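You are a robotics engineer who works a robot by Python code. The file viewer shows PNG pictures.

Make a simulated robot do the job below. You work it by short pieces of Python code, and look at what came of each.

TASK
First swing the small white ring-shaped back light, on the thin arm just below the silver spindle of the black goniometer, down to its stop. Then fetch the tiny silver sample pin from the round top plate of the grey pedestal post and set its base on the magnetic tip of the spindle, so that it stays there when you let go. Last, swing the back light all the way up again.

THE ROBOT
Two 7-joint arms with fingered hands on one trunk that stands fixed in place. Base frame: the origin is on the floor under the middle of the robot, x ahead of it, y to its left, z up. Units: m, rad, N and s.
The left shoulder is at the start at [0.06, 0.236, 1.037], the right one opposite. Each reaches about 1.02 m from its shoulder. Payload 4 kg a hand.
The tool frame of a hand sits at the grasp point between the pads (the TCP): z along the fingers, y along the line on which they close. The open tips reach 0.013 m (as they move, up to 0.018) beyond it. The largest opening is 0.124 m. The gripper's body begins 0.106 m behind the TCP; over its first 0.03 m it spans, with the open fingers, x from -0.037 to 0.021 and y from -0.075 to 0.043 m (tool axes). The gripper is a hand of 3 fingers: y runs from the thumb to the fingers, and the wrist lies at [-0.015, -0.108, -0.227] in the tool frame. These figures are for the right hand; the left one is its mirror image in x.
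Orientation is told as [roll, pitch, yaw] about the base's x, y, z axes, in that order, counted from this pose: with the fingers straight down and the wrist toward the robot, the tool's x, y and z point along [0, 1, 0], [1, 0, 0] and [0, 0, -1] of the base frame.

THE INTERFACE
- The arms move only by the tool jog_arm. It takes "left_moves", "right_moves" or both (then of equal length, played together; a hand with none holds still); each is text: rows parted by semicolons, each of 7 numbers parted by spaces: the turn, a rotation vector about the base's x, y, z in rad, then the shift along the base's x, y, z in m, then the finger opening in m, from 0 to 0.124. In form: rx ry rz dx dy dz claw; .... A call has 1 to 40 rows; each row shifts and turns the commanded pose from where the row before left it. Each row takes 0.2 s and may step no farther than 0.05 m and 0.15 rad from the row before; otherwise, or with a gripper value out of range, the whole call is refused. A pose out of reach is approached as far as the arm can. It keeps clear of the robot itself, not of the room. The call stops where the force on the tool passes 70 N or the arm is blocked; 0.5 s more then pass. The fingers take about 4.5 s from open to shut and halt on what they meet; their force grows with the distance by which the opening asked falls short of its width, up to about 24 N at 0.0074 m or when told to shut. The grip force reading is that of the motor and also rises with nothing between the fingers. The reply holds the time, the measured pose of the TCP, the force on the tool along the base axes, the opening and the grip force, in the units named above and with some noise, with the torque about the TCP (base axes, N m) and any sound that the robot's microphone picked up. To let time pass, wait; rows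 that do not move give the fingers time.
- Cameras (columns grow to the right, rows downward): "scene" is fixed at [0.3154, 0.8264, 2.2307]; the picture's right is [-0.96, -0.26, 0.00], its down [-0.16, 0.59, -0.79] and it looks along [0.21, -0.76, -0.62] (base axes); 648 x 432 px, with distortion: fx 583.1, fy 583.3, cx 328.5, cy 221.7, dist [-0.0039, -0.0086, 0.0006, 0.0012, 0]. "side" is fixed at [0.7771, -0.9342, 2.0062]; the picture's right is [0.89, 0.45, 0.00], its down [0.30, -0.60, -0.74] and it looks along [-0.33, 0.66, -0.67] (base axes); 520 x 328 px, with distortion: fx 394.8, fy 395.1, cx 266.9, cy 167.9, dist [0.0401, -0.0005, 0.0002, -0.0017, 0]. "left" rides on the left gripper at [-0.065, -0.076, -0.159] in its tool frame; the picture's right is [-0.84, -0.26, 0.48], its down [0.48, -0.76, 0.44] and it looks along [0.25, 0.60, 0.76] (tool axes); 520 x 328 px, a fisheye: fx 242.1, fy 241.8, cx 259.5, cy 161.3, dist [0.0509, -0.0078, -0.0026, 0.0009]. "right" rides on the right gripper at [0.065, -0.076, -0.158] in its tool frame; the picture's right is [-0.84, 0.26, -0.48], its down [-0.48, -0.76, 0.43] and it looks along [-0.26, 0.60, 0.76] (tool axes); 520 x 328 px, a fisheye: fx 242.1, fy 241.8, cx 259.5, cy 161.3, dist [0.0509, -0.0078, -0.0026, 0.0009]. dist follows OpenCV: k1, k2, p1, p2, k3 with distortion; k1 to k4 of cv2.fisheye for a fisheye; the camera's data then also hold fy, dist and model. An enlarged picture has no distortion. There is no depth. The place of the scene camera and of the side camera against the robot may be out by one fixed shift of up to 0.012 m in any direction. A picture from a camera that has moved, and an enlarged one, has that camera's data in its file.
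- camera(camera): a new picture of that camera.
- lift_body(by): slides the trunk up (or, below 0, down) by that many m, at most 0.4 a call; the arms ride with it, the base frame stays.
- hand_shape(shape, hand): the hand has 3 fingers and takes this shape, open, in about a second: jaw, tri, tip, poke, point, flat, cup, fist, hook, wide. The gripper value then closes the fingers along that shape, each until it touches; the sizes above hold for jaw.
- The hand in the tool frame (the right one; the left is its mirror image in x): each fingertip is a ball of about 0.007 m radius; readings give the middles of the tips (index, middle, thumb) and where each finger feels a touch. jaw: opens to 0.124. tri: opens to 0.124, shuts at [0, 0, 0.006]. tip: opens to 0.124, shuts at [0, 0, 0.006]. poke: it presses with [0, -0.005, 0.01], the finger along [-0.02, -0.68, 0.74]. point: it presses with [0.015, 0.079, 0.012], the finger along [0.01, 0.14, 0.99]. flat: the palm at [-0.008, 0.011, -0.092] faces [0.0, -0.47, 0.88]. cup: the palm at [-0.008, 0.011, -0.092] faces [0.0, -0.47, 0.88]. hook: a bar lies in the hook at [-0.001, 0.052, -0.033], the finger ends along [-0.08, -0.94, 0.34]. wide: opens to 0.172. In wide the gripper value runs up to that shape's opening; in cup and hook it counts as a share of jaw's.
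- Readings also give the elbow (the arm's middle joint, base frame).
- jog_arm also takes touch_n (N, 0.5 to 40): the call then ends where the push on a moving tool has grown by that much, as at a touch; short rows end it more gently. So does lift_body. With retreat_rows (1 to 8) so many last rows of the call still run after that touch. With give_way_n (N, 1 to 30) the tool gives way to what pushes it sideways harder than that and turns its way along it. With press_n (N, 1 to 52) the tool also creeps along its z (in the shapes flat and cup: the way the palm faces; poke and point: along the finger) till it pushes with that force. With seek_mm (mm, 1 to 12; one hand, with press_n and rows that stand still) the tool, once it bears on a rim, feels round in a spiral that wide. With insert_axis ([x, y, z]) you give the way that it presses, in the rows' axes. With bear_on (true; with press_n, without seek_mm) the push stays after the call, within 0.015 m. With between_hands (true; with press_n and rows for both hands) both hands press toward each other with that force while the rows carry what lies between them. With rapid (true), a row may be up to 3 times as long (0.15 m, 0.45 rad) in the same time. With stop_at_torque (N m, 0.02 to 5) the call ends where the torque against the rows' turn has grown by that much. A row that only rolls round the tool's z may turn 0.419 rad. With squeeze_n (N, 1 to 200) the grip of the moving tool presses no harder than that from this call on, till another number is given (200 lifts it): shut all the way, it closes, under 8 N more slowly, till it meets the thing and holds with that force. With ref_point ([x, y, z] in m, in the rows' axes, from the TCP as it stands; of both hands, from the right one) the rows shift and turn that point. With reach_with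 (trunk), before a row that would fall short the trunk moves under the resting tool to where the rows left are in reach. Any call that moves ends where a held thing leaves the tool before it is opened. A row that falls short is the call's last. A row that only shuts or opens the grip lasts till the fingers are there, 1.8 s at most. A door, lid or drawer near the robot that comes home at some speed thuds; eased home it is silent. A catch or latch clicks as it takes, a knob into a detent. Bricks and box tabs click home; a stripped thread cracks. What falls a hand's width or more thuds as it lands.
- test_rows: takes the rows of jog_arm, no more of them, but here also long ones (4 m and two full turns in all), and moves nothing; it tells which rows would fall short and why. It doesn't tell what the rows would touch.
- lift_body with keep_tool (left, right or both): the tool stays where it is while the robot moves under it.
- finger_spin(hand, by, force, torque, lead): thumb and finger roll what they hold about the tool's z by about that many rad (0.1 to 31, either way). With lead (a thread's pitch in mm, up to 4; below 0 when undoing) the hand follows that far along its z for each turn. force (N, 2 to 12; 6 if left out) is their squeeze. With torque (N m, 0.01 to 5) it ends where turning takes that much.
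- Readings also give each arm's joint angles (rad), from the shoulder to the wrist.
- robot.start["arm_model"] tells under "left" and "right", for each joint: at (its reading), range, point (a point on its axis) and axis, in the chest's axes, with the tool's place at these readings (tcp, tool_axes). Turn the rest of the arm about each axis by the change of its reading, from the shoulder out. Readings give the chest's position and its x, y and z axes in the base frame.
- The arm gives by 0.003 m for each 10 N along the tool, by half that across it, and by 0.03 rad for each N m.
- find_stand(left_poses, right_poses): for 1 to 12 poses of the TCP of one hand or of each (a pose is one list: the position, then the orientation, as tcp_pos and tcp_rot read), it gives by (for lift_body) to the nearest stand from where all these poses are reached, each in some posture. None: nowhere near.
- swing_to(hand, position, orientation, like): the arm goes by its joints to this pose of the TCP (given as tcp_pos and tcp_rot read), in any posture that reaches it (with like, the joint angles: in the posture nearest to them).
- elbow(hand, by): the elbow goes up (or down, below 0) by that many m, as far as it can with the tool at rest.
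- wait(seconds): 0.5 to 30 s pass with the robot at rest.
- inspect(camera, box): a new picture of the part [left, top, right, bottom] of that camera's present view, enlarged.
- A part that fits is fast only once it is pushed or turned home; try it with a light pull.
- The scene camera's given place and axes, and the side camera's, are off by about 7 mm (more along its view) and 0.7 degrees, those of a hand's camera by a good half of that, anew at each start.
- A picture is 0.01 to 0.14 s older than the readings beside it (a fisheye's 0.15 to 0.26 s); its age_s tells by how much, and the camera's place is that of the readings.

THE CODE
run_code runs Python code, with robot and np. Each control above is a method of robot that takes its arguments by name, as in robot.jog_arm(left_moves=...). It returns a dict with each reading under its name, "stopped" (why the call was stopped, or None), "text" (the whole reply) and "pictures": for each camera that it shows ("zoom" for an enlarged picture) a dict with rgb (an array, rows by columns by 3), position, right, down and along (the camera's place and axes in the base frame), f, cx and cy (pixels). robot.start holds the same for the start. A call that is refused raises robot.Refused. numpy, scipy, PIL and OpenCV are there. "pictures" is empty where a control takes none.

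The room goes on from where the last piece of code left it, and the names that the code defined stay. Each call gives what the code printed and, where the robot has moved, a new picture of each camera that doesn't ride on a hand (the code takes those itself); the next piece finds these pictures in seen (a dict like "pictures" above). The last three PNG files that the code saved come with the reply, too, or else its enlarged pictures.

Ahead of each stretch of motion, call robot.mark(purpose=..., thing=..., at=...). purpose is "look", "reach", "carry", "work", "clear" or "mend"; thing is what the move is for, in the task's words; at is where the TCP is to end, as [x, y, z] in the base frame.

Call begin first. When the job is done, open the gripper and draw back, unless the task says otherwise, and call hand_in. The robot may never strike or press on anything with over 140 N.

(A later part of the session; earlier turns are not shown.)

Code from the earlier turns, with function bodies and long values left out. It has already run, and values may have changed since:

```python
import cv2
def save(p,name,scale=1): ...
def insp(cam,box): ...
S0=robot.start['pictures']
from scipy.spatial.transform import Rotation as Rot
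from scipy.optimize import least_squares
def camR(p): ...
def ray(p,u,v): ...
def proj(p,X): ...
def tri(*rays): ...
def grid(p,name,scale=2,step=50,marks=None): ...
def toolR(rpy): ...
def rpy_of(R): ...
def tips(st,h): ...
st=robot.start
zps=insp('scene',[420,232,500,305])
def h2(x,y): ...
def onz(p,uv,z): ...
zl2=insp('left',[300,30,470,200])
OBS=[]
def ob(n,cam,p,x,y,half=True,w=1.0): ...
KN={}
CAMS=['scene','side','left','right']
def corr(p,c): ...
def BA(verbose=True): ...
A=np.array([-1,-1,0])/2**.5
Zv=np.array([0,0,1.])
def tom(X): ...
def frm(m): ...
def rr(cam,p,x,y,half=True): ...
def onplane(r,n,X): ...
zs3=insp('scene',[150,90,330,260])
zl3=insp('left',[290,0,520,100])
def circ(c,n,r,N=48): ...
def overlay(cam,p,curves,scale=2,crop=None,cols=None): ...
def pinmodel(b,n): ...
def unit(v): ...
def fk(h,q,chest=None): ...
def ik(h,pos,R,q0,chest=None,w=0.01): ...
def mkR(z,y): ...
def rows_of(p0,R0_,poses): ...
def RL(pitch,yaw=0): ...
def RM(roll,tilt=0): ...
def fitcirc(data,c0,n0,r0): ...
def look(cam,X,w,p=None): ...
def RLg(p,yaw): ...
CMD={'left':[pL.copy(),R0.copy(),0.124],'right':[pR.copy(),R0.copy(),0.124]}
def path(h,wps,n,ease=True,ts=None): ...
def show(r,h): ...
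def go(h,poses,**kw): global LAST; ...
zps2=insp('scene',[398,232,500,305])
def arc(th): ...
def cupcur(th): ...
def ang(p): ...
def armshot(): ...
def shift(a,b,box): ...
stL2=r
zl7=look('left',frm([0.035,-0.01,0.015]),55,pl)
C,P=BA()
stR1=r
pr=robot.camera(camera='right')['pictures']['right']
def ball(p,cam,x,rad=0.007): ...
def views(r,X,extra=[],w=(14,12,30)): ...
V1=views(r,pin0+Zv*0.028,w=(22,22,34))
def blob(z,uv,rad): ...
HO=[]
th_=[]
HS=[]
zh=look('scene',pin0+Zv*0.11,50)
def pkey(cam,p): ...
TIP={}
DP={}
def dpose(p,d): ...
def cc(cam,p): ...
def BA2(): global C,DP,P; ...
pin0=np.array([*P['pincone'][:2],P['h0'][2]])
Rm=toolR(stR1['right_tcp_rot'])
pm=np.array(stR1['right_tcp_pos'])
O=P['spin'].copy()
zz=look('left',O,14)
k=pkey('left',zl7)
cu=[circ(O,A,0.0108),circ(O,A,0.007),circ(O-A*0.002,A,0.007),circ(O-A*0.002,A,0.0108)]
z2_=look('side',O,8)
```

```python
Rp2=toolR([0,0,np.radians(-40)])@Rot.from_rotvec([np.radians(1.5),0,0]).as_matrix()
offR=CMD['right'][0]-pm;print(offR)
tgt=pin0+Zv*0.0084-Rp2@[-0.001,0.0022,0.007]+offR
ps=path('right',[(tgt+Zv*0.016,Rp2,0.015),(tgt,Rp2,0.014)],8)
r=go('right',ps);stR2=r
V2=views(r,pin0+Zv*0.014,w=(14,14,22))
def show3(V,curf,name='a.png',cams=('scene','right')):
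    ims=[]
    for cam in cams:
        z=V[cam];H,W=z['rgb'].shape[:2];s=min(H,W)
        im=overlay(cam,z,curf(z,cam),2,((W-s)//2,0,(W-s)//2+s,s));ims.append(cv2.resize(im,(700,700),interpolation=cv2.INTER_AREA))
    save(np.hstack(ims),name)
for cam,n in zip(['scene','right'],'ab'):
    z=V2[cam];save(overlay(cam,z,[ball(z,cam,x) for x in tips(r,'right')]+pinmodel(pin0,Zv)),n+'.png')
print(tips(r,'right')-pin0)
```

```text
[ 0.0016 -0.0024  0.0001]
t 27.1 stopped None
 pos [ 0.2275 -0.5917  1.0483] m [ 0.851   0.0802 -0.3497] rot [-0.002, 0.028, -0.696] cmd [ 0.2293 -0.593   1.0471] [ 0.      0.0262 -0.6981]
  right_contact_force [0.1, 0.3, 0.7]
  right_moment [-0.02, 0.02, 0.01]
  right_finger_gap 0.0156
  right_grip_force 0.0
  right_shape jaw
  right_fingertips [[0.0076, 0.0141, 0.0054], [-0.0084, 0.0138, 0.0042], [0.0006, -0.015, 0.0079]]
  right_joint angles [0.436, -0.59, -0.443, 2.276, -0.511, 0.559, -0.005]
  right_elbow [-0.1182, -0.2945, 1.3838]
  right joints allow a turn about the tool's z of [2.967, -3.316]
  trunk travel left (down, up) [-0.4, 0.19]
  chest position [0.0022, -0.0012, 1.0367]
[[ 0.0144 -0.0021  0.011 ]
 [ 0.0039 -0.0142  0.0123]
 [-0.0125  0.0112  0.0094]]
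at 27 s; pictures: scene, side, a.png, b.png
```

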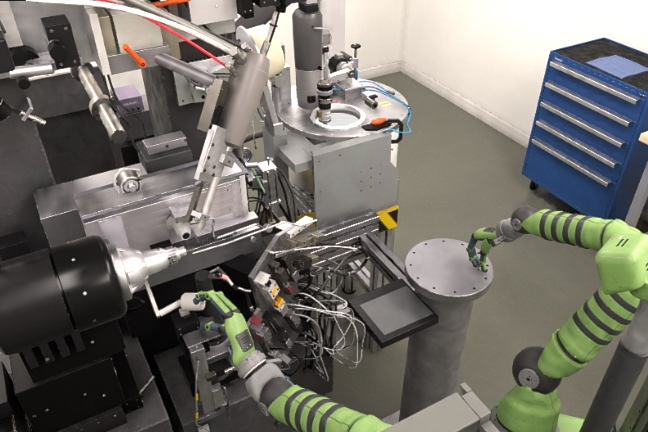

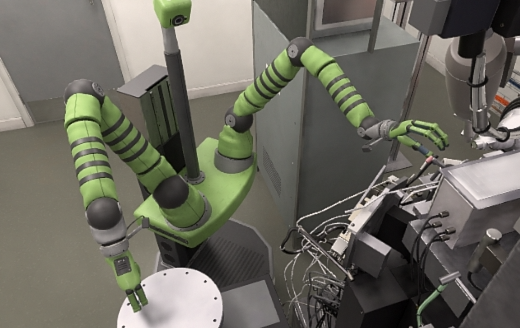

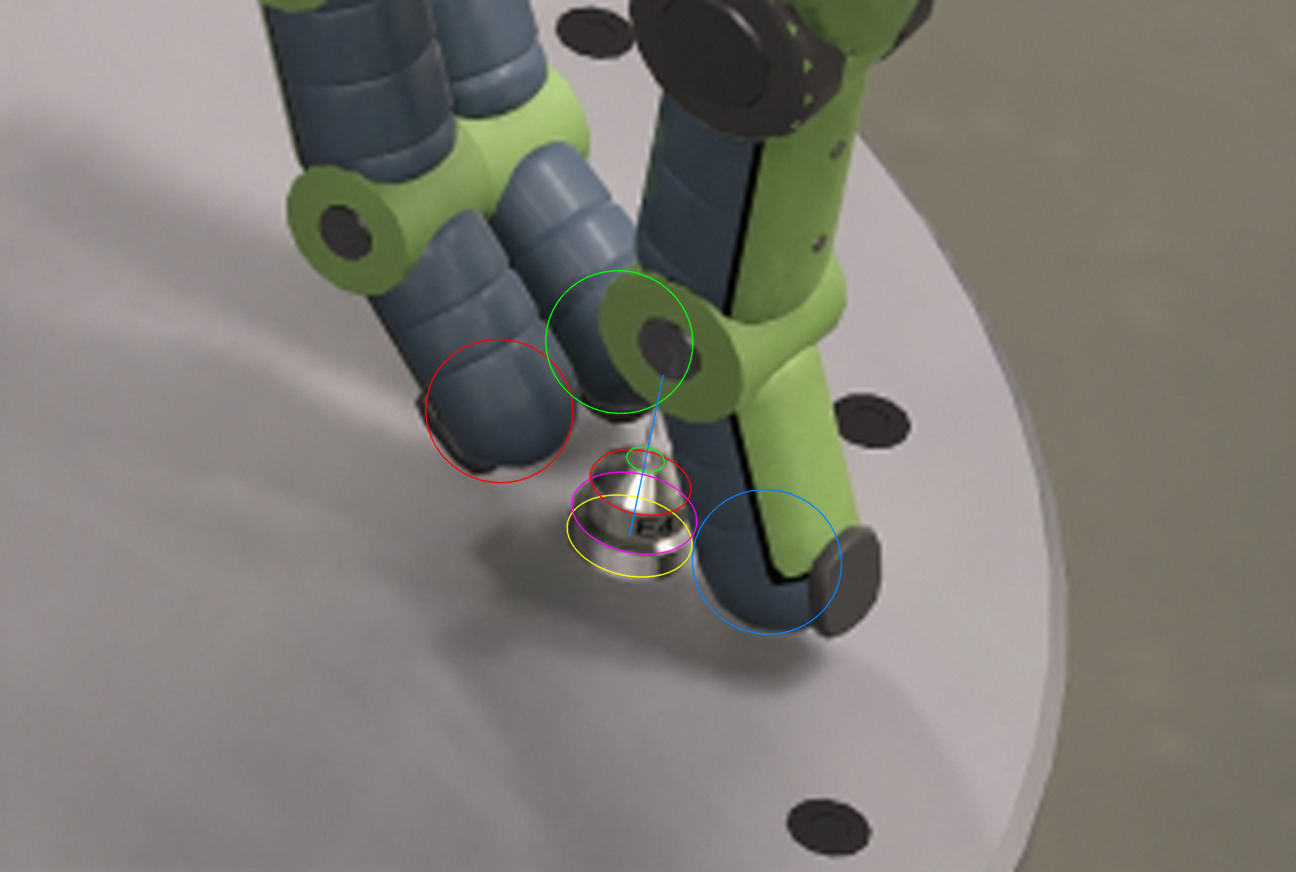

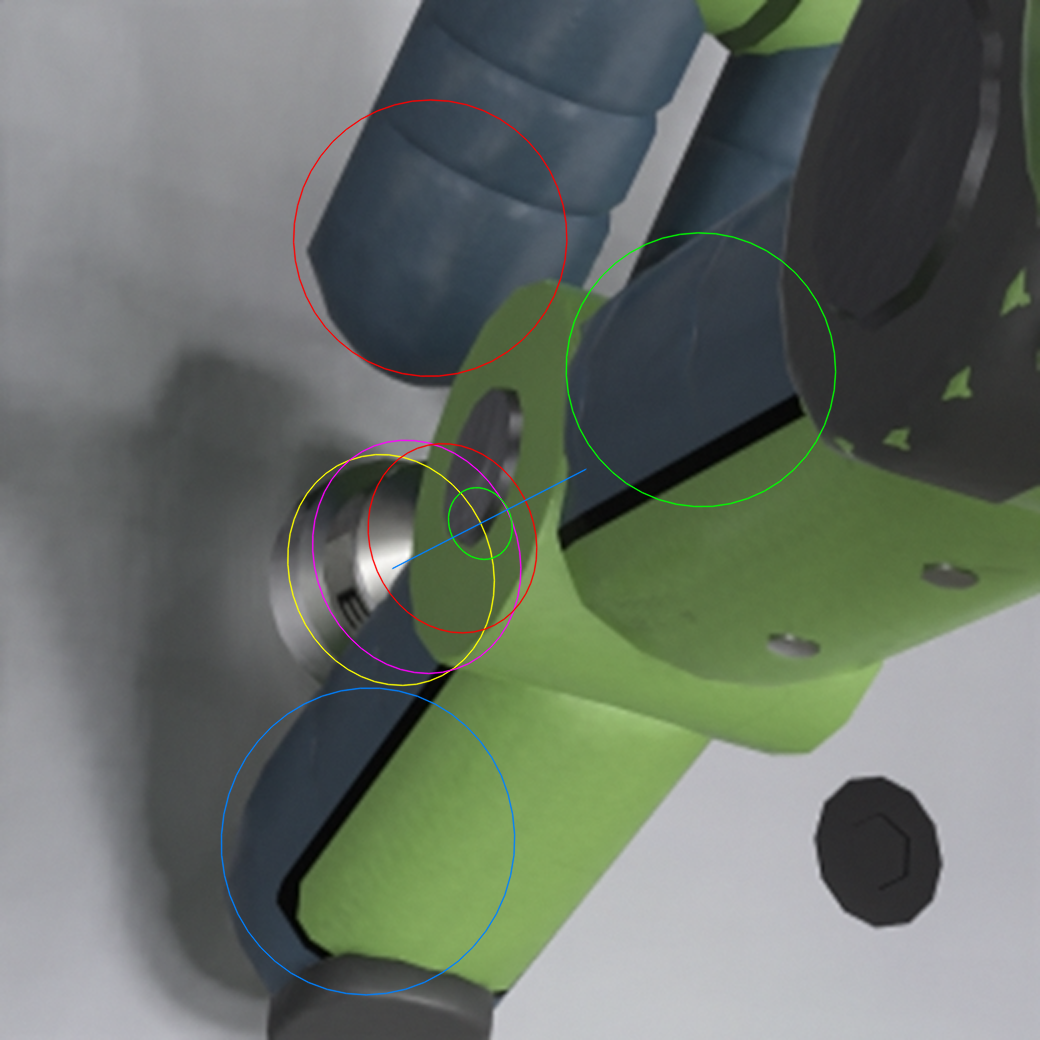

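```python
def pnp_holes():
    pr_=robot.camera(camera='right')['pictures']['right'];H=[]
    DP.pop(pkey('right',pr_),None)
    for i in range(12):
        X=P['h%d'%i];c=proj(cc('right',pr_),X)
        if 15<c[0]<505 and 15<c[1]<313:
            z=look('right',X,22,pr_);q=cc('right',z);uv=proj(q,X);rad=0.0037*z['f']/((X-q['position'])@q['along'])
            b=blob(z,uv,rad)
            if b: H.append((X,z,b[0]))
    f=lambda d:np.concatenate([proj(corr(dpose(z,d),C['right']),X)-b for X,z,b in H]+[d/0.003])
    s=least_squares(f,np.zeros(6),x_scale=1e-3,loss='soft_l1');DP[pkey('right',pr_)]=s.x
    print(len(H),s.x,np.abs(s.fun).max())
pnp_holes()
Rm=toolR(stR2['right_tcp_rot']);pm=np.array(stR2['right_tcp_pos']);Ry=toolR([0,0,np.radians(-40)])
for n,a,b in [('idx',(502,394),(445,249)),('thumb',(770,557),(378,866)),('ip',(669,348),(484,467)),('ts1',(819,243),(794,645)),('ts2',(838,150),(950,575))]:
    X,e=tri(rr('scene',V2['scene'],*a),rr('right',V2['right'],*b));print(n,(X-pin0)@Ry,(X-pm)@Rm,e)
print((tips(stR2,'right')-pin0)@Ry)
save(V2['side'],'a.png',2)
```

```text
10 [ 0.0013 -0.0015 -0.0009  0.0004 -0.0009  0.0011] 0.5968259706708636
idx [ 0.0065  0.0132 -0.012 ] [0.0065 0.0149 0.0044] [0.0001 0.0001]
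thumb [-0.0011 -0.0161 -0.0085] [-0.001  -0.0143  0.0087] [0.0002 0.0002]
ip [ 0.0099 -0.0073 -0.0347] [ 0.0098 -0.0062 -0.0177] [0.0001 0.0001]
ts1 [ 0.0004 -0.0147 -0.0487] [ 0.0003 -0.014  -0.0315] [0. 0.]
ts2 [ 0.0008 -0.0149 -0.0609] [ 0.0008 -0.0146 -0.0437] [0.0001 0.0001]
[[ 0.0076  0.0124 -0.011 ]
 [-0.0084  0.0122 -0.0123]
 [ 0.0006 -0.0168 -0.0094]]
at 27 s; pictures: a.png
```

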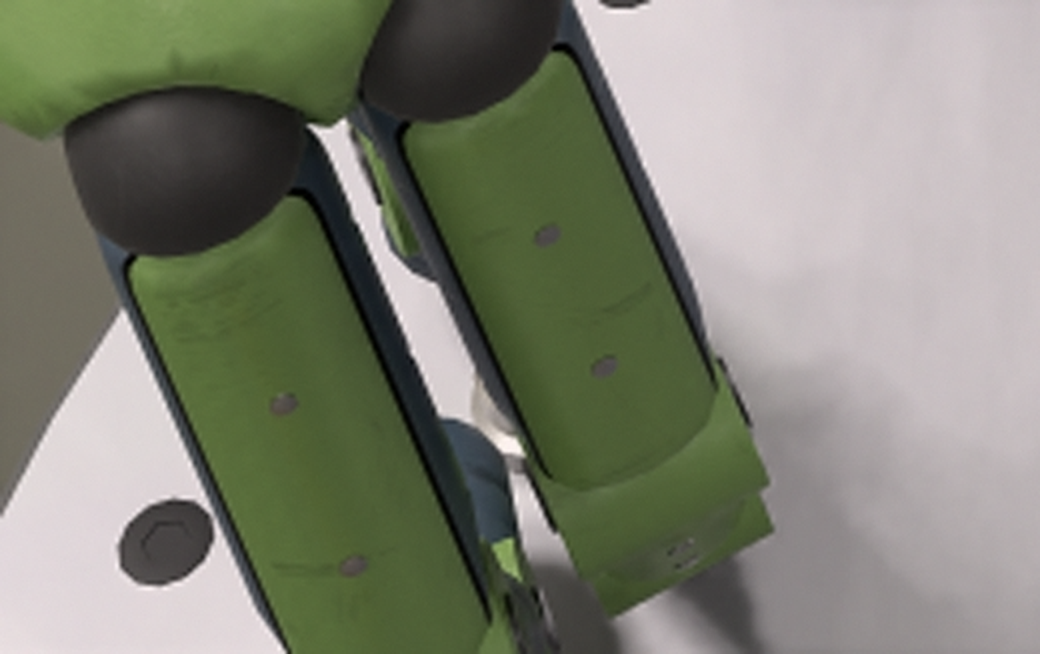

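```python
Rp3=Ry@Rot.from_rotvec([np.radians(3.5),0,0]).as_matrix()
t3=CMD['right'][0]+Ry@[0.0008,-0.0007,0.0016]
r=go('right',[((CMD['right'][0]+t3)/2,Rp3,0.014),(t3,Rp3,0.014),(t3,Rp3,0.014),(t3,Rp3,0.0),(t3,Rp3,0.0),(t3,Rp3,0.0)],squeeze_n=3);stR3=r
V3=views(r,pin0+Zv*0.012,w=(10,10,18))
pnp_holes()
for cam,n in zip(['scene','right'],'ab'):
    z=V3[cam];save(overlay(cam,z,pinmodel(pin0,Zv)),n+'.png')
print((tips(r,'right')-pin0)@Ry)
```

```text
t 28.9 stopped None
 pos [ 0.2272 -0.592   1.0447] m [ 0.8515  0.0802 -0.3533] rot [-0.001, 0.06, -0.697] cmd [ 0.2293 -0.5919  1.0455] [ 0.      0.0611 -0.6981]
  right_contact_force [0.4, -0.2, -0.8]
  right_mean force [0.02, -0.11, 0.39]
  right_moment [0.04, 0.02, -0.02]
  right_finger_gap 0.0035
  right_grip_force 2.8
  right_shape jaw
  right_fingertips [[0.0087, 0.0062, 0.0052], [-0.0091, 0.006, 0.0048], [0.0001, -0.0118, 0.0077]]
  right_touch [[0.0043, 0.0028, 0.0059], [-0.0042, 0.0025, 0.0107], [0.0002, -0.0029, 0.0067]]
  right_joint angles [0.435, -0.571, -0.442, 2.262, -0.504, 0.588, -0.003]
  right_elbow [-0.1161, -0.2983, 1.3904]
  right joints allow a turn about the tool's z of [2.967, -3.316]
  trunk travel left (down, up) [-0.4, 0.19]
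  chest position [0.0022, -0.0012, 1.0367]
10 [ 0.0015 -0.0018 -0.0007 -0.0002 -0.001   0.0003] 0.6149929210486343
[[ 0.0083  0.0043 -0.0077]
 [-0.0095  0.0041 -0.0081]
 [-0.0003 -0.0138 -0.0063]]
at 29 s; pictures: scene, side, a.png, b.png
```

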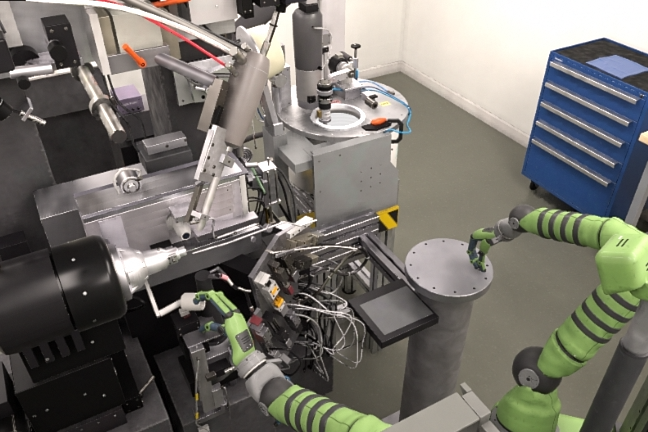

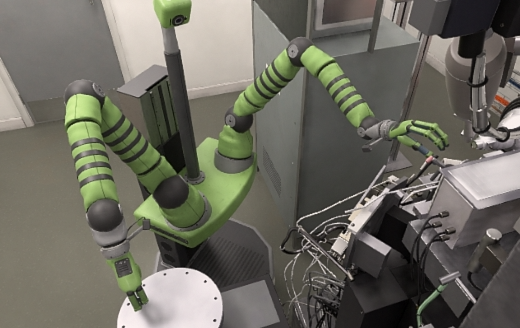

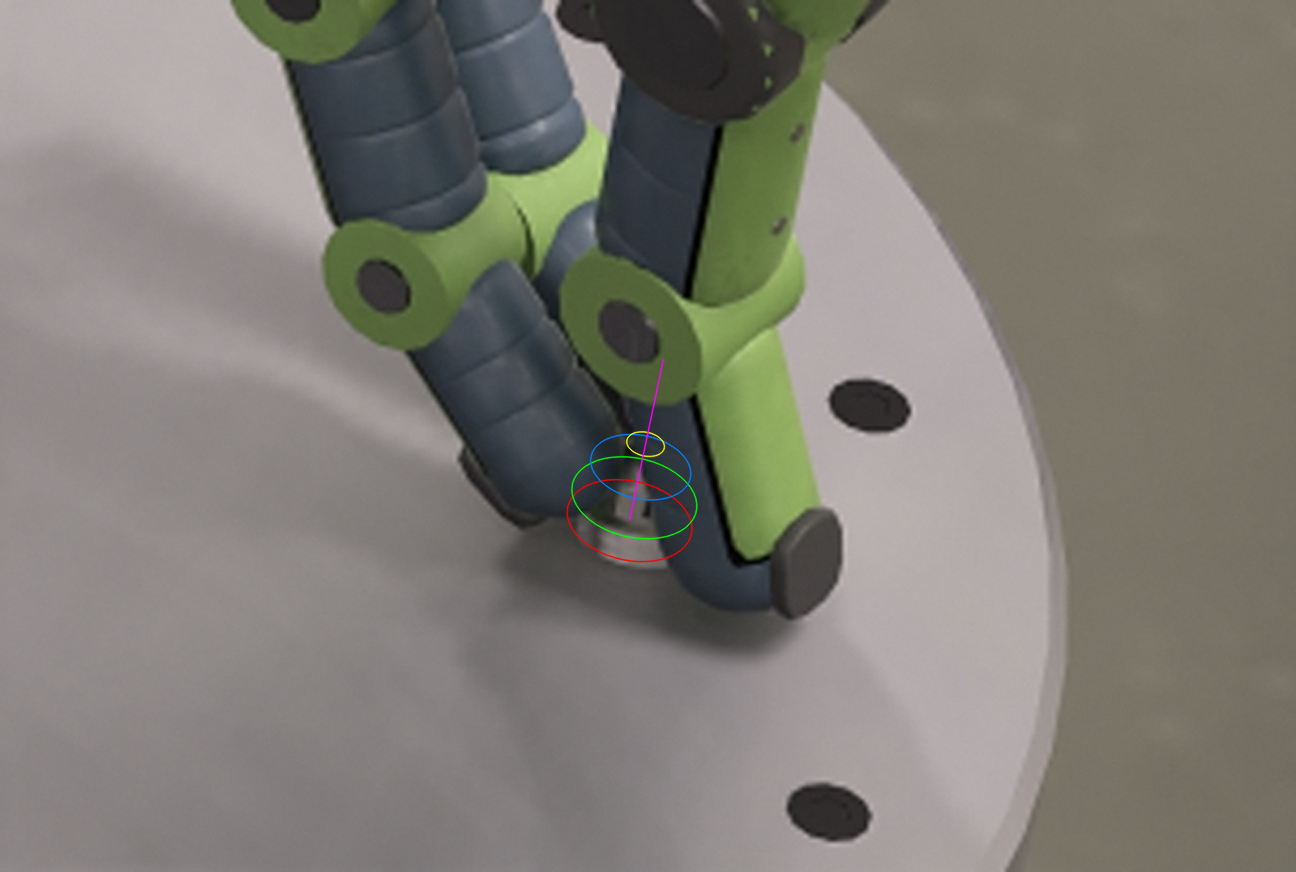

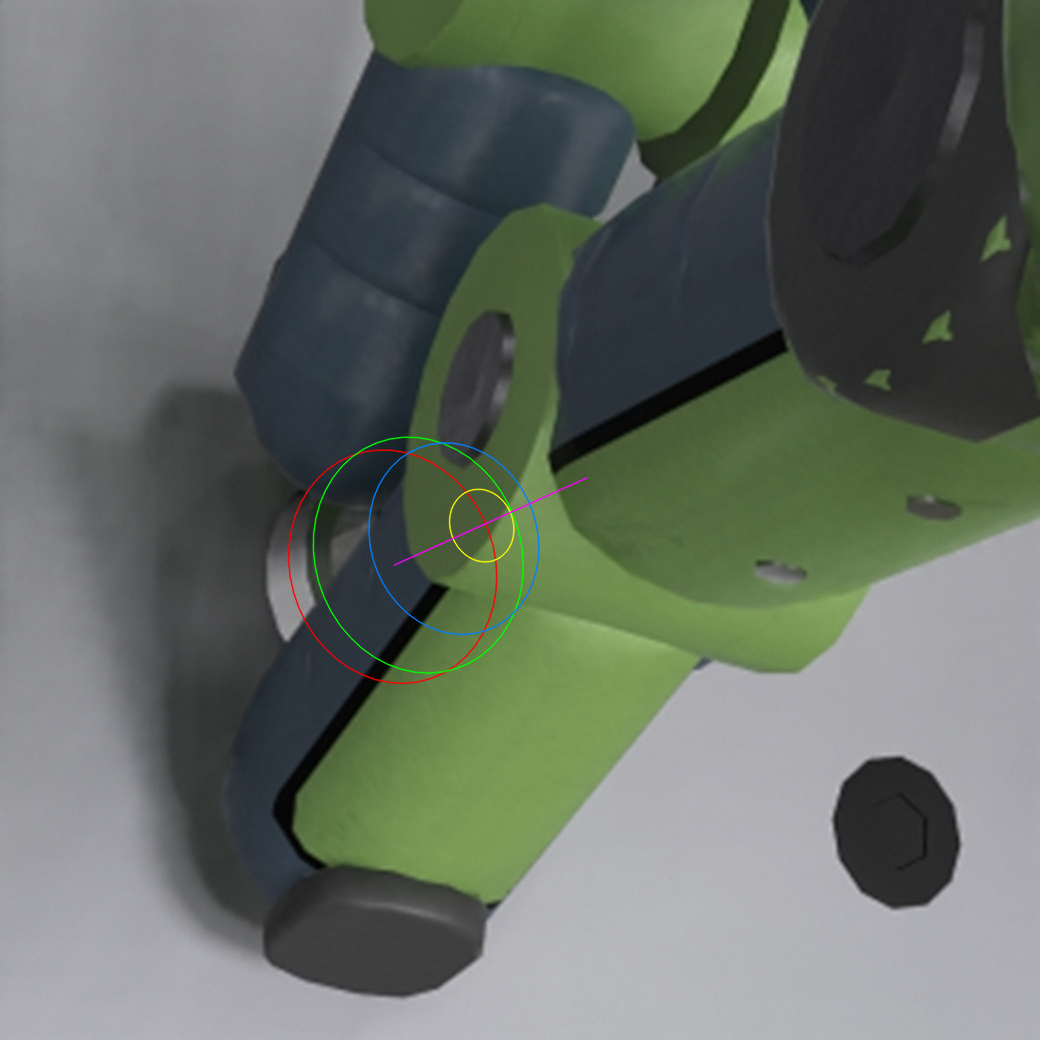

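```python
Rm=toolR(stR3['right_tcp_rot']);pm=np.array(stR3['right_tcp_pos'])
G3={}
for n,a,b in [('idx',(555,446),(374,371)),('thumb',(744,538),(372,778)),('ip',(629,331),(476,388)),('ts1',(780,226),(781,572)),('ts2',(797,132),(934,507))]:
    X,e=tri(rr('scene',V3['scene'],*a),rr('right',V3['right'],*b));G3[n]=X;print(n,(X-pin0)@Ry,(X-pm)@Rm,e)
BOXR=[226,184,270,228]
g0=insp('right',BOXR)
robot.mark(purpose='carry',thing='sample pin',at=(O+A*0.013).tolist())
r=go('right',[(t3+Zv*d,Rp3,0.0) for d in (0.001,0.004,0.008,0.012)]);stR4=r
g1=insp('right',BOXR)
V4=views(r,pin0+Zv*0.018,w=(10,10,18))
save(np.hstack([g0['rgb'],g1['rgb']]),'a.png',1.3);save(V4['scene'],'b.png',2)
```

```text
idx [ 0.0082  0.0044 -0.0107] [0.0086 0.0061 0.0022] [0.0001 0.0001]
thumb [ 0.0007 -0.0137 -0.0083] [ 0.0011 -0.0118  0.0056] [0.0003 0.0003]
ip [ 0.0115 -0.004  -0.0333] [ 0.0119 -0.0036 -0.0199] [0. 0.]
ts1 [ 0.0021 -0.0116 -0.0475] [ 0.0025 -0.012  -0.0336] [0. 0.]
ts2 [ 0.0028 -0.0118 -0.0599] [ 0.0032 -0.013  -0.046 ] [0. 0.]
t 30.3 stopped None
 pos [ 0.2274 -0.5902  1.0554] m [ 0.85    0.0814 -0.3426] rot [-0.001, 0.06, -0.697] cmd [ 0.2293 -0.5919  1.0575] [ 0.      0.0611 -0.6981]
  right_contact_force [0.7, 0.1, 0.2]
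  right_moment [0.0, -0.01, 0.0]
  right_finger_gap 0.0032
  right_grip_force 3.3
  right_shape jaw
  right_fingertips [[0.0087, 0.0062, 0.0052], [-0.0091, 0.006, 0.0048], [0.0004, -0.0103, 0.0082]]
  right_touch [[0.0038, 0.0041, 0.0065], [-0.0021, 0.0042, 0.0072], [0.0015, -0.0028, 0.0056]]
  right_joint angles [0.433, -0.579, -0.426, 2.243, -0.499, 0.618, -0.003]
  right_elbow [-0.1179, -0.2955, 1.3909]
  right joints allow a turn about the tool's z of [2.967, -3.316]
  trunk travel left (down, up) [-0.4, 0.19]
  chest position [0.0023, -0.0012, 1.0367]
at 30 s; pictures: scene, side, a.png, b.png
```

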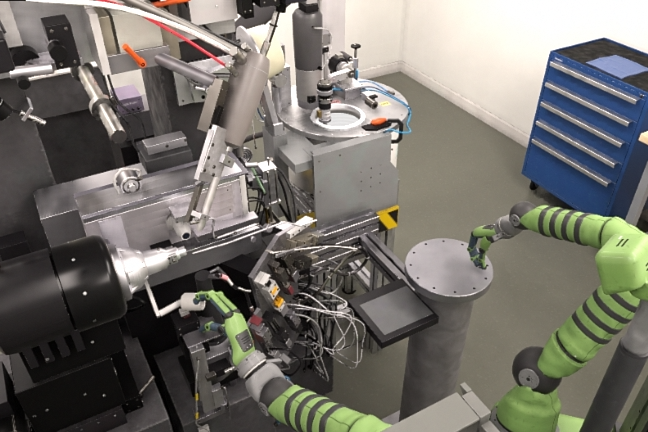

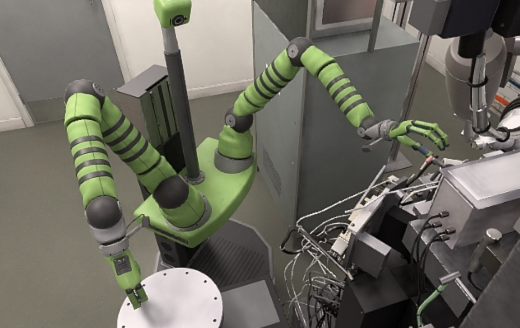

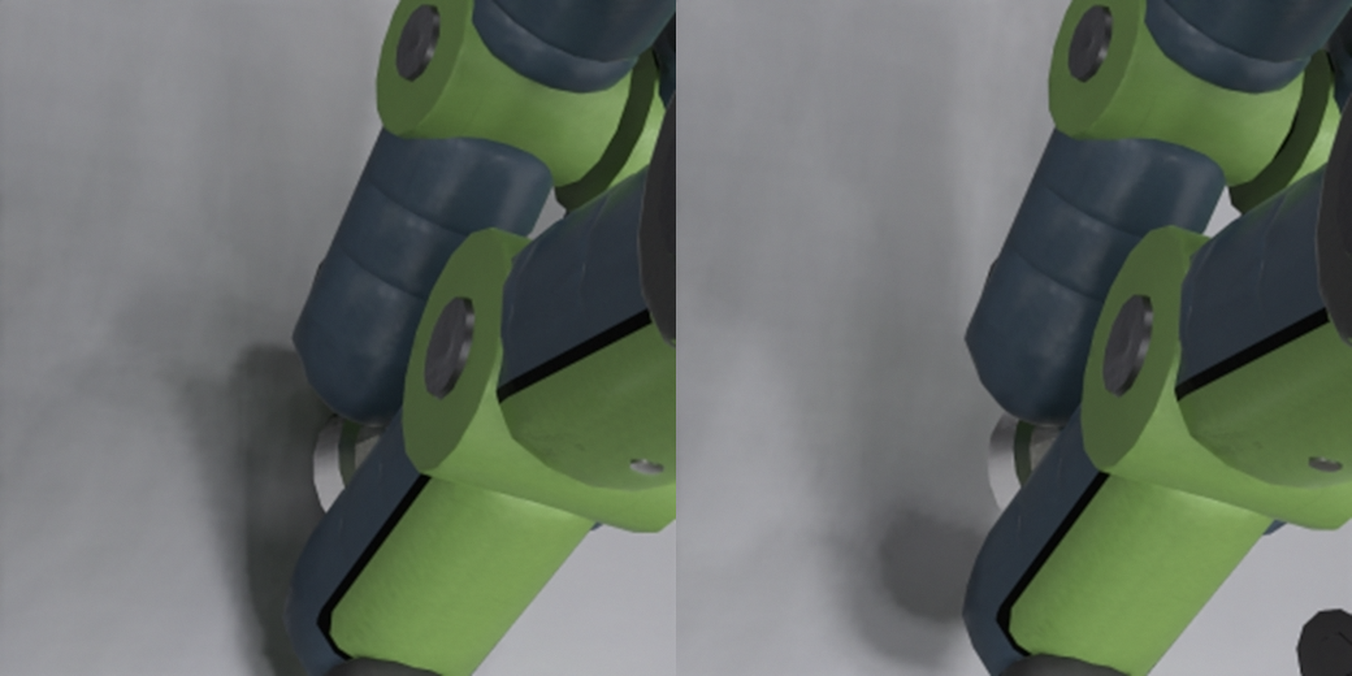

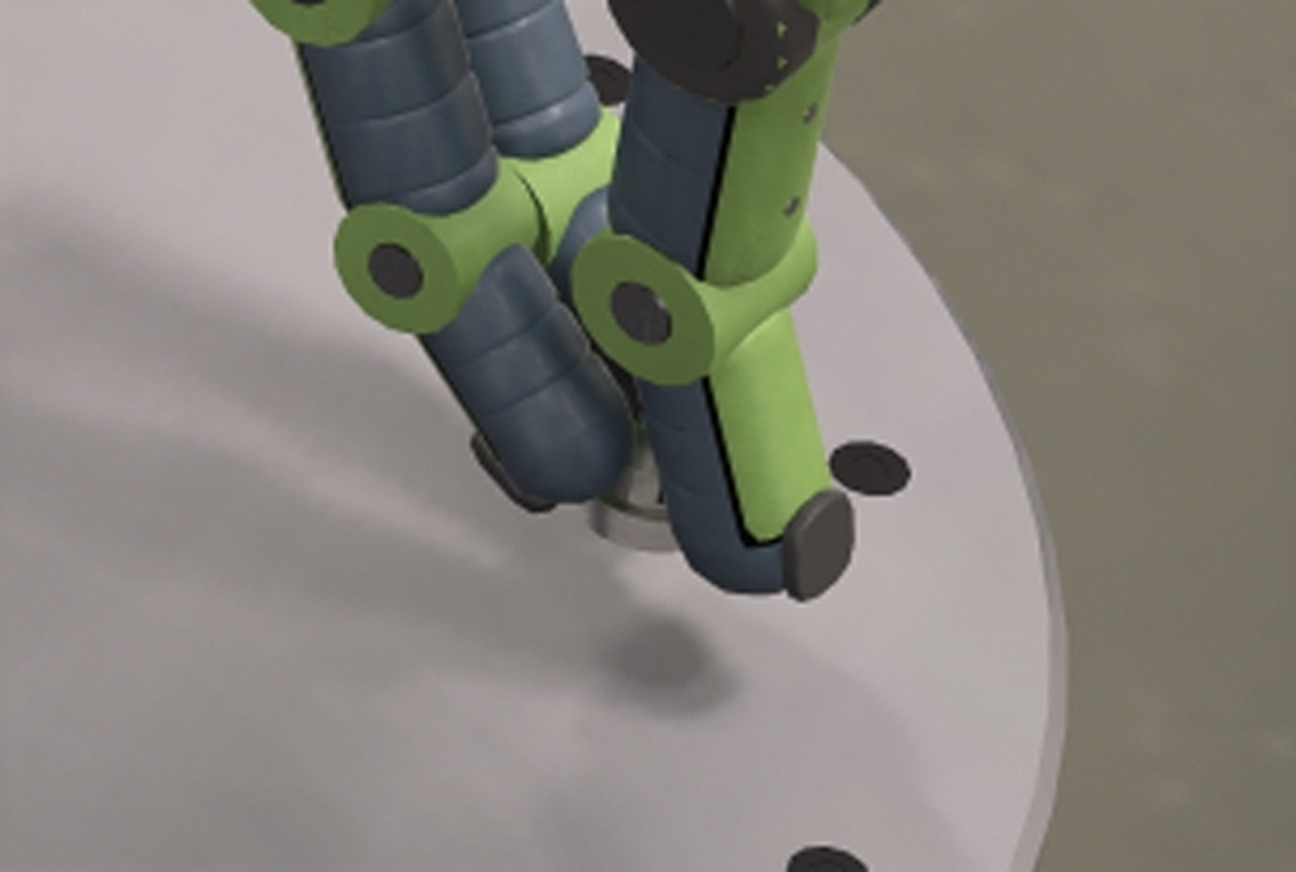

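```python
r=robot.wait(seconds=1.5);show(r,'right')
g2=insp('right',BOXR)
def edge(g):
    s=g['rgb'][352:362,225:275].astype(float).mean((0,2));return np.round(s[8:42]).astype(int)
print(edge(g0),edge(g1),edge(g2),sep='\n')
zw1=insp('scene',[270,170,420,280]);zw2=insp('side',[270,150,450,290])
grid(zw1,'a.png');grid(zw2,'b.png')
```

```text
t 31.8 stopped None
 pos [ 0.2273 -0.5901  1.0555] m [ 0.85    0.0815 -0.3425] rot [-0.001, 0.06, -0.697] cmd [ 0.2293 -0.5919  1.0575] [ 0.      0.0611 -0.6981]
  right_contact_force [-0.3, -0.2, -0.1]
  right_mean force [-0.06, -0.34, -0.15]
  right_moment [-0.01, -0.06, 0.0]
  right_finger_gap 0.0032
  right_grip_force 3.4
  right_shape jaw
  right_fingertips [[0.0087, 0.0062, 0.0052], [-0.0091, 0.006, 0.0048], [0.0004, -0.0103, 0.0082]]
  right_touch [[0.0041, 0.0048, 0.0069], [-0.0034, 0.0043, 0.0077], [0.0011, -0.0031, 0.0064]]
  right_joint angles [0.433, -0.581, -0.426, 2.243, -0.499, 0.618, -0.003]
  right_elbow [-0.1179, -0.2955, 1.3909]
  trunk travel left (down, up) [-0.4, 0.19]
  chest position [0.0023, -0.0012, 1.0367]
[ 61  61  60  60  58  56  56  65  88 110 115 113 114 116 116 116 115 116 117 118 118 118 118 119 122 125 117  97  73  57  53  55  55  56]
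[108 107 108 109 110 110 115 123 128 129 130 132 132 133 133 133 133 133 134 134 134 135 135 135 137 143 131  97  64  49  47  50  50  50]
[104 104 104 105 106 107 111 119 124 126 126 127 128 128 128 128 128 129 129 129 130 130 130 130 133 138 127  94  62  47  45  47  49  48]
at 32 s; pictures: scene, side, a.png, b.png
```

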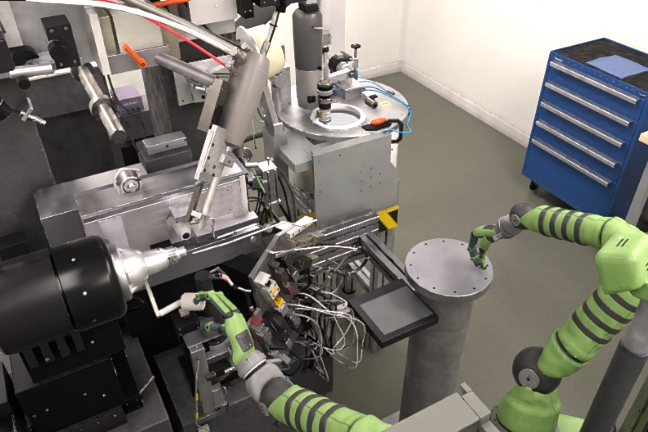

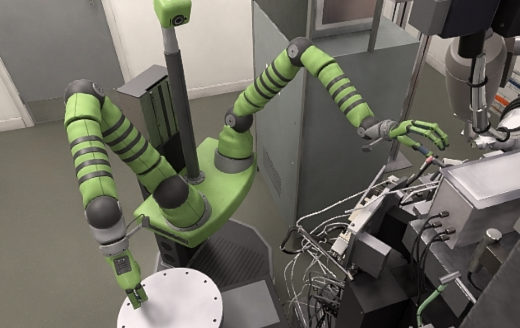

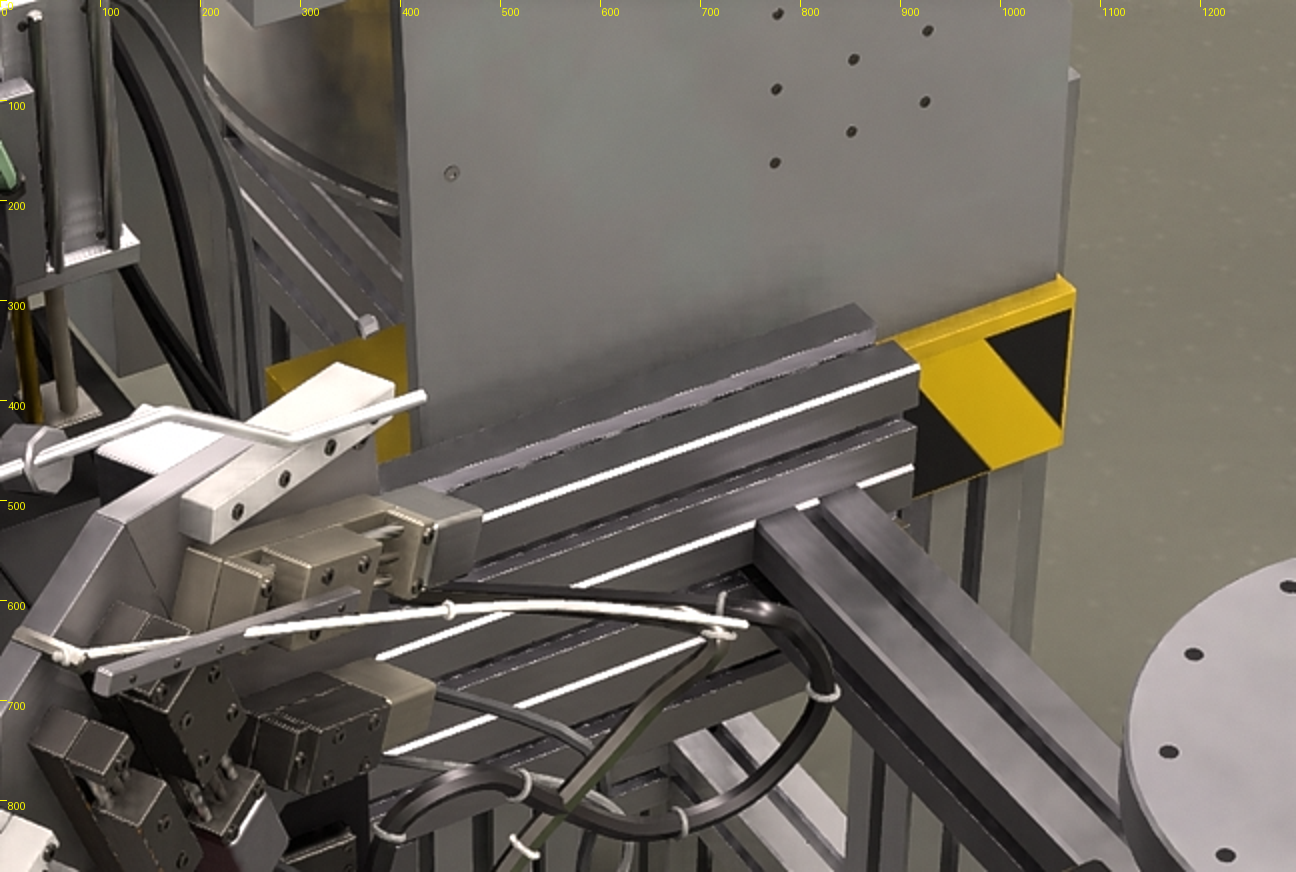

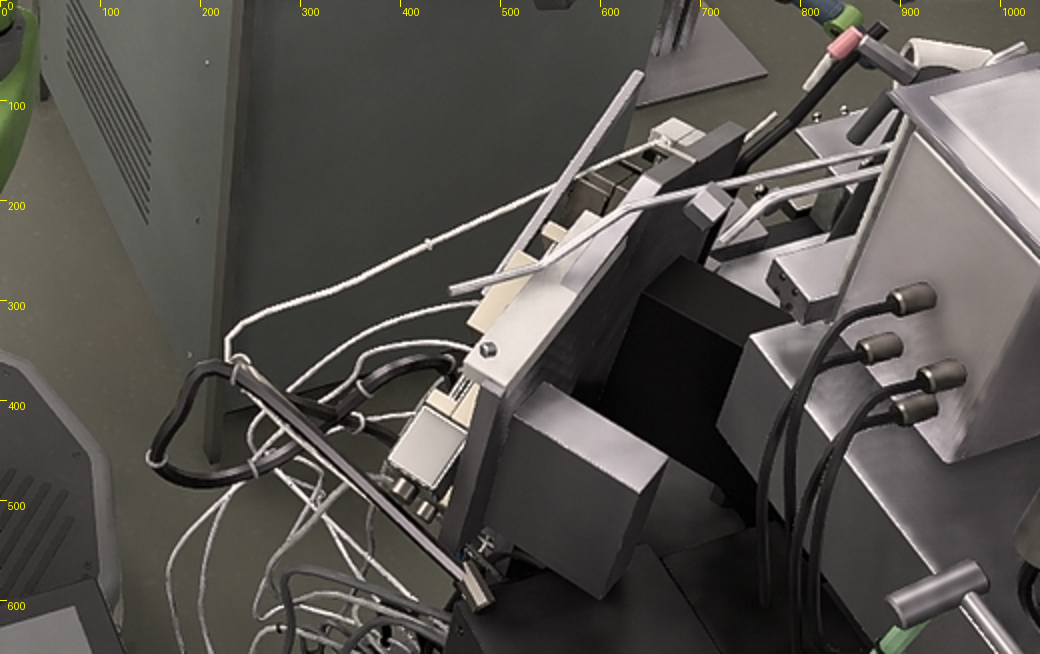

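```python
Q={}
for n,a,b in [('bar0',(100,672),(637,74)),('tie',(449,609),(429,244)),('tie2',(718,633),(237,360)),('tie3',(823,695),(155,460)),('tubeend',(424,396),(451,290)),('tubeb',(292,438),(541,265)),('tubeb2',(162,411),(630,207)),('wtop',(338,364),(497,394)),('knot',(68,656),(663,146))]:
    X,e=tri(rr('scene',zw1,*a),rr('side',zw2,*b));Q[n]=tom(X);print(n,tom(X),e)
X,e=tri(rr('scene',zw1,357,592),rr('left',zl2,1026,189));Q['bar1']=tom(X);print(Q['bar1'],e)
for n,a,b in [('cryoblock',(592,367),(303,211)),('cryobody',(600,295),(350,75)),('boxcorner',(690,422),(484,333)),('cryoplate',(511,435),(195,340))]:
    X,e=tri(rr('scene',zs3,*a),rr('left',zl3,*b));Q[n]=tom(X);print(n,tom(X),e)
m=lambda n:tom(P[n])
OBST={'nozzle':(m('noz')+[.002,0,.005],Q['cryobody'],0.009),'clamp':(m('cl')+[-.012,-.004,.006],m('cl')+[.012,-.004,-.006],0.008),
'cryobody':(Q['cryobody']+[.02,0,.04],Q['cryobody']+[.12,0,.2],0.05),'cryoblock':(Q['cryoblock'],Q['cryoplate'],0.02),
'lens':(m('lens')+[0,-.008,0],m('lens')+[0,-.06,0],0.014),'pipe':(m('pipebend'),m('c1'),0.004),'pipe2':(m('pipebend'),m('pipeend'),0.004),
'tube':(m('tube'),Q['tubeb2'],0.003),'tube2':(Q['tubeb'],Q['tubeend'],0.003),'bar':(Q['bar0'],Q['bar1'],0.006),'btip':(m('btip'),m('wend'),0.007),
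'cable':(Q['tie'],Q['tie2'],0.005),'hose':(Q['tie2'],Q['tie3'],0.03),'wall':(np.array([.2308,-.0124,-.0568]),Q['wtop'],0.01),'box':(Q['boxcorner'],Q['boxcorner']*[0,1,1],0.005)}
pLm=np.array(stL2['left_tcp_pos']);RLm=toolR(stL2['left_tcp_rot'])
OBST['Lfing']=(tom(pLm+RLm@[0,.055,-.02]),tom(pLm+RLm@[0,.04,-.09]),0.025);OBST['Lwrist']=(tom(pLm+RLm@[0,-.03,-.13]),tom(pLm+RLm@[.015,-.108,-.227]),0.055)
HAND={'idx1':([.009,.006,.005],[.009,.019,-.014],.008),'idx2':([.009,.019,-.014],[.011,.028,-.04],.011),'idx3':([.011,.028,-.04],[.012,.018,-.087],.011),
'mid1':([-.009,.006,.005],[-.01,.026,-.01],.008),'mid2':([-.01,.026,-.01],[-.012,.042,-.036],.011),'mid3':([-.012,.042,-.036],[-.012,.022,-.085],.011),
'th1':([0,-.011,.007],[0,-.003,-.018],.009),'th2':([0,-.003,-.018],[0,-.005,-.052],.013),'th3':([0,-.005,-.052],[0,-.025,-.1],.02),
'palm':([-.002,.012,-.095],[-.005,-.04,-.14],.028),'wrist':([-.015,-.06,-.165],[-.015,-.108,-.227],.052),'cam':([.068,-.08,-.165],[.07,-.095,-.185],.022)}
def clear(p,R,el=None):
    res=[];t=np.linspace(0,1,25)[:,None]
    segs={k:(tom(p+R@np.array(a)),tom(p+R@np.array(b)),r_) for k,(a,b,r_) in HAND.items()}
    if el is not None: segs['fore']=(segs['wrist'][1],tom(el),0.055)
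    for k,(a,b,r1) in segs.items():
        s=a+(b-a)*t
        for o,(c,d,r2) in OBST.items():
            u=c+(d-c)*np.linspace(0,1,60)[:,None];res.append((round(float(np.linalg.norm(s[:,None]-u[None],axis=2).min()-r1-r2),4),k,o))
    return sorted(res)[:4]
for ro in (10,20,30,40):
  for ti in (3.5,6.5):
    R=RM(np.radians(ro),np.radians(ti));p=O-A*0.002-R@[0,0,0.015]
    q,e=ik('right',p,R,np.array([0.2,0.7,1,1,-1.7,.7,2.5]))
    print(ro,ti,clear(p,R,fk('right',q)[2][3]),q)
```

```text
bar0 [ 0.1956  0.0522 -0.055 ] [0.0014 0.0014]
tie [ 0.3282  0.0198 -0.1078] [0.0001 0.0001]
tie2 [ 0.4318  0.0189 -0.1609] [0.0012 0.0012]
tie3 [ 0.4805  0.0101 -0.2154] [0.0005 0.0005]
tubeend [ 0.3514 -0.04   -0.0709] [0.0005 0.0005]
tubeb [ 0.3033 -0.0401 -0.07  ] [0.0007 0.0007]
tubeb2 [ 0.2595 -0.0408 -0.0434] [0.0001 0.0001]
wtop [ 0.3484 -0.0914 -0.0905] [0.0015 0.0015]
knot [ 0.1982  0.0174 -0.0753] [0.0002 0.0002]
[ 0.3107 -0.01   -0.115 ] [0.0002 0.0002]
cryoblock [ 0.1381 -0.0427  0.1663] [0.0003 0.0003]
cryobody [ 0.1503 -0.0594  0.1888] [0.0013 0.0013]
boxcorner [ 0.2079 -0.12    0.0746] [0.0001 0.0001]
cryoplate [ 0.0954 -0.03    0.1525] [0.0002 0.0002]
10 3.5 [(-0.0078, 'wrist', 'bar'), (0.0083, 'mid2', 'lens'), (0.0114, 'idx2', 'lens'), (0.012, 'palm', 'pipe')] [ 0.1842  0.7401  1.0198  1.1252 -1.8708  0.5521  2.6735]
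10 6.5 [(-0.0096, 'wrist', 'bar'), (0.0064, 'mid2', 'lens'), (0.0064, 'palm', 'pipe'), (0.0091, 'mid3', 'pipe')] [ 0.2065  0.7518  1.0388  1.1106 -1.8035  0.4955  2.5907]
20 3.5 [(0.0013, 'wrist', 'bar'), (0.006, 'mid2', 'tube'), (0.006, 'mid3', 'tube'), (0.0105, 'idx2', 'lens')] [ 0.1674  0.7544  1.0505  1.0684 -1.6749  0.6254  2.6095]
20 6.5 [(-0.0017, 'wrist', 'bar'), (0.0052, 'mid2', 'tube'), (0.0052, 'mid3', 'tube'), (0.0074, 'palm', 'pipe')] [ 0.1968  0.7706  1.0838  1.0626 -1.6294  0.5788  2.541 ]
30 3.5 [(0.0013, 'mid2', 'tube'), (0.0013, 'mid3', 'tube'), (0.01, 'wrist', 'bar'), (0.0108, 'idx2', 'lens')] [ 0.1532  0.7831  1.1059  0.9988 -1.533   0.7203  2.5735]
30 6.5 [(-0.0006, 'mid2', 'tube'), (-0.0006, 'mid3', 'tube'), (0.0057, 'wrist', 'bar'), (0.0066, 'palm', 'tube')] [ 0.1858  0.7987  1.1415  1.0036 -1.5034  0.6751  2.5239]
40 3.5 [(0.0016, 'mid2', 'tube'), (0.0016, 'mid3', 'tube'), (0.011, 'palm', 'tube'), (0.0123, 'idx2', 'lens')] [ 0.1316  0.8164  1.1614  0.9155 -1.4246  0.8219  2.5629]
40 6.5 [(-0.0009, 'mid2', 'tube'), (-0.0009, 'mid3', 'tube'), (0.0055, 'palm', 'tube'), (0.0109, 'idx2', 'lens')] [ 0.1674  0.8286  1.1948  0.9335 -1.4036  0.7732  2.5308]
at 32 s; pictures: none, as the robot has not moved
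```

```python
pm=np.array(stR4['right_tcp_pos']);Rm=toolR(stR4['right_tcp_rot'])
zh1=look('side',pm+Rm@[0,0.01,-0.05],26);zh2=look('scene',pm+Rm@[0,0.0,-0.045],26);zh3=look('side',pm+Rm@[0,-0.06,-0.17],62)
grid(zh1,'a.png');grid(zh2,'b.png')
wax=unit([0,0.603,0.798]);W0=np.array([-0.015,-0.108,-0.227])
cu=[circ(pm+Rm@(W0+wax*d),Rm@wax,r_) for d,r_ in [(0,0.042),(0.07,0.042),(0.1,0.038)]]
zh4=look('scene',pm+Rm@[0,-0.08,-0.19],40)
save(np.hstack([overlay('side',zh3,cu,2,(100,0,420,327)),overlay('scene',zh4,cu,2,(130,50,520,377))]),'c.png')
```

```text
at 32 s; pictures: a.png, b.png, c.png
```

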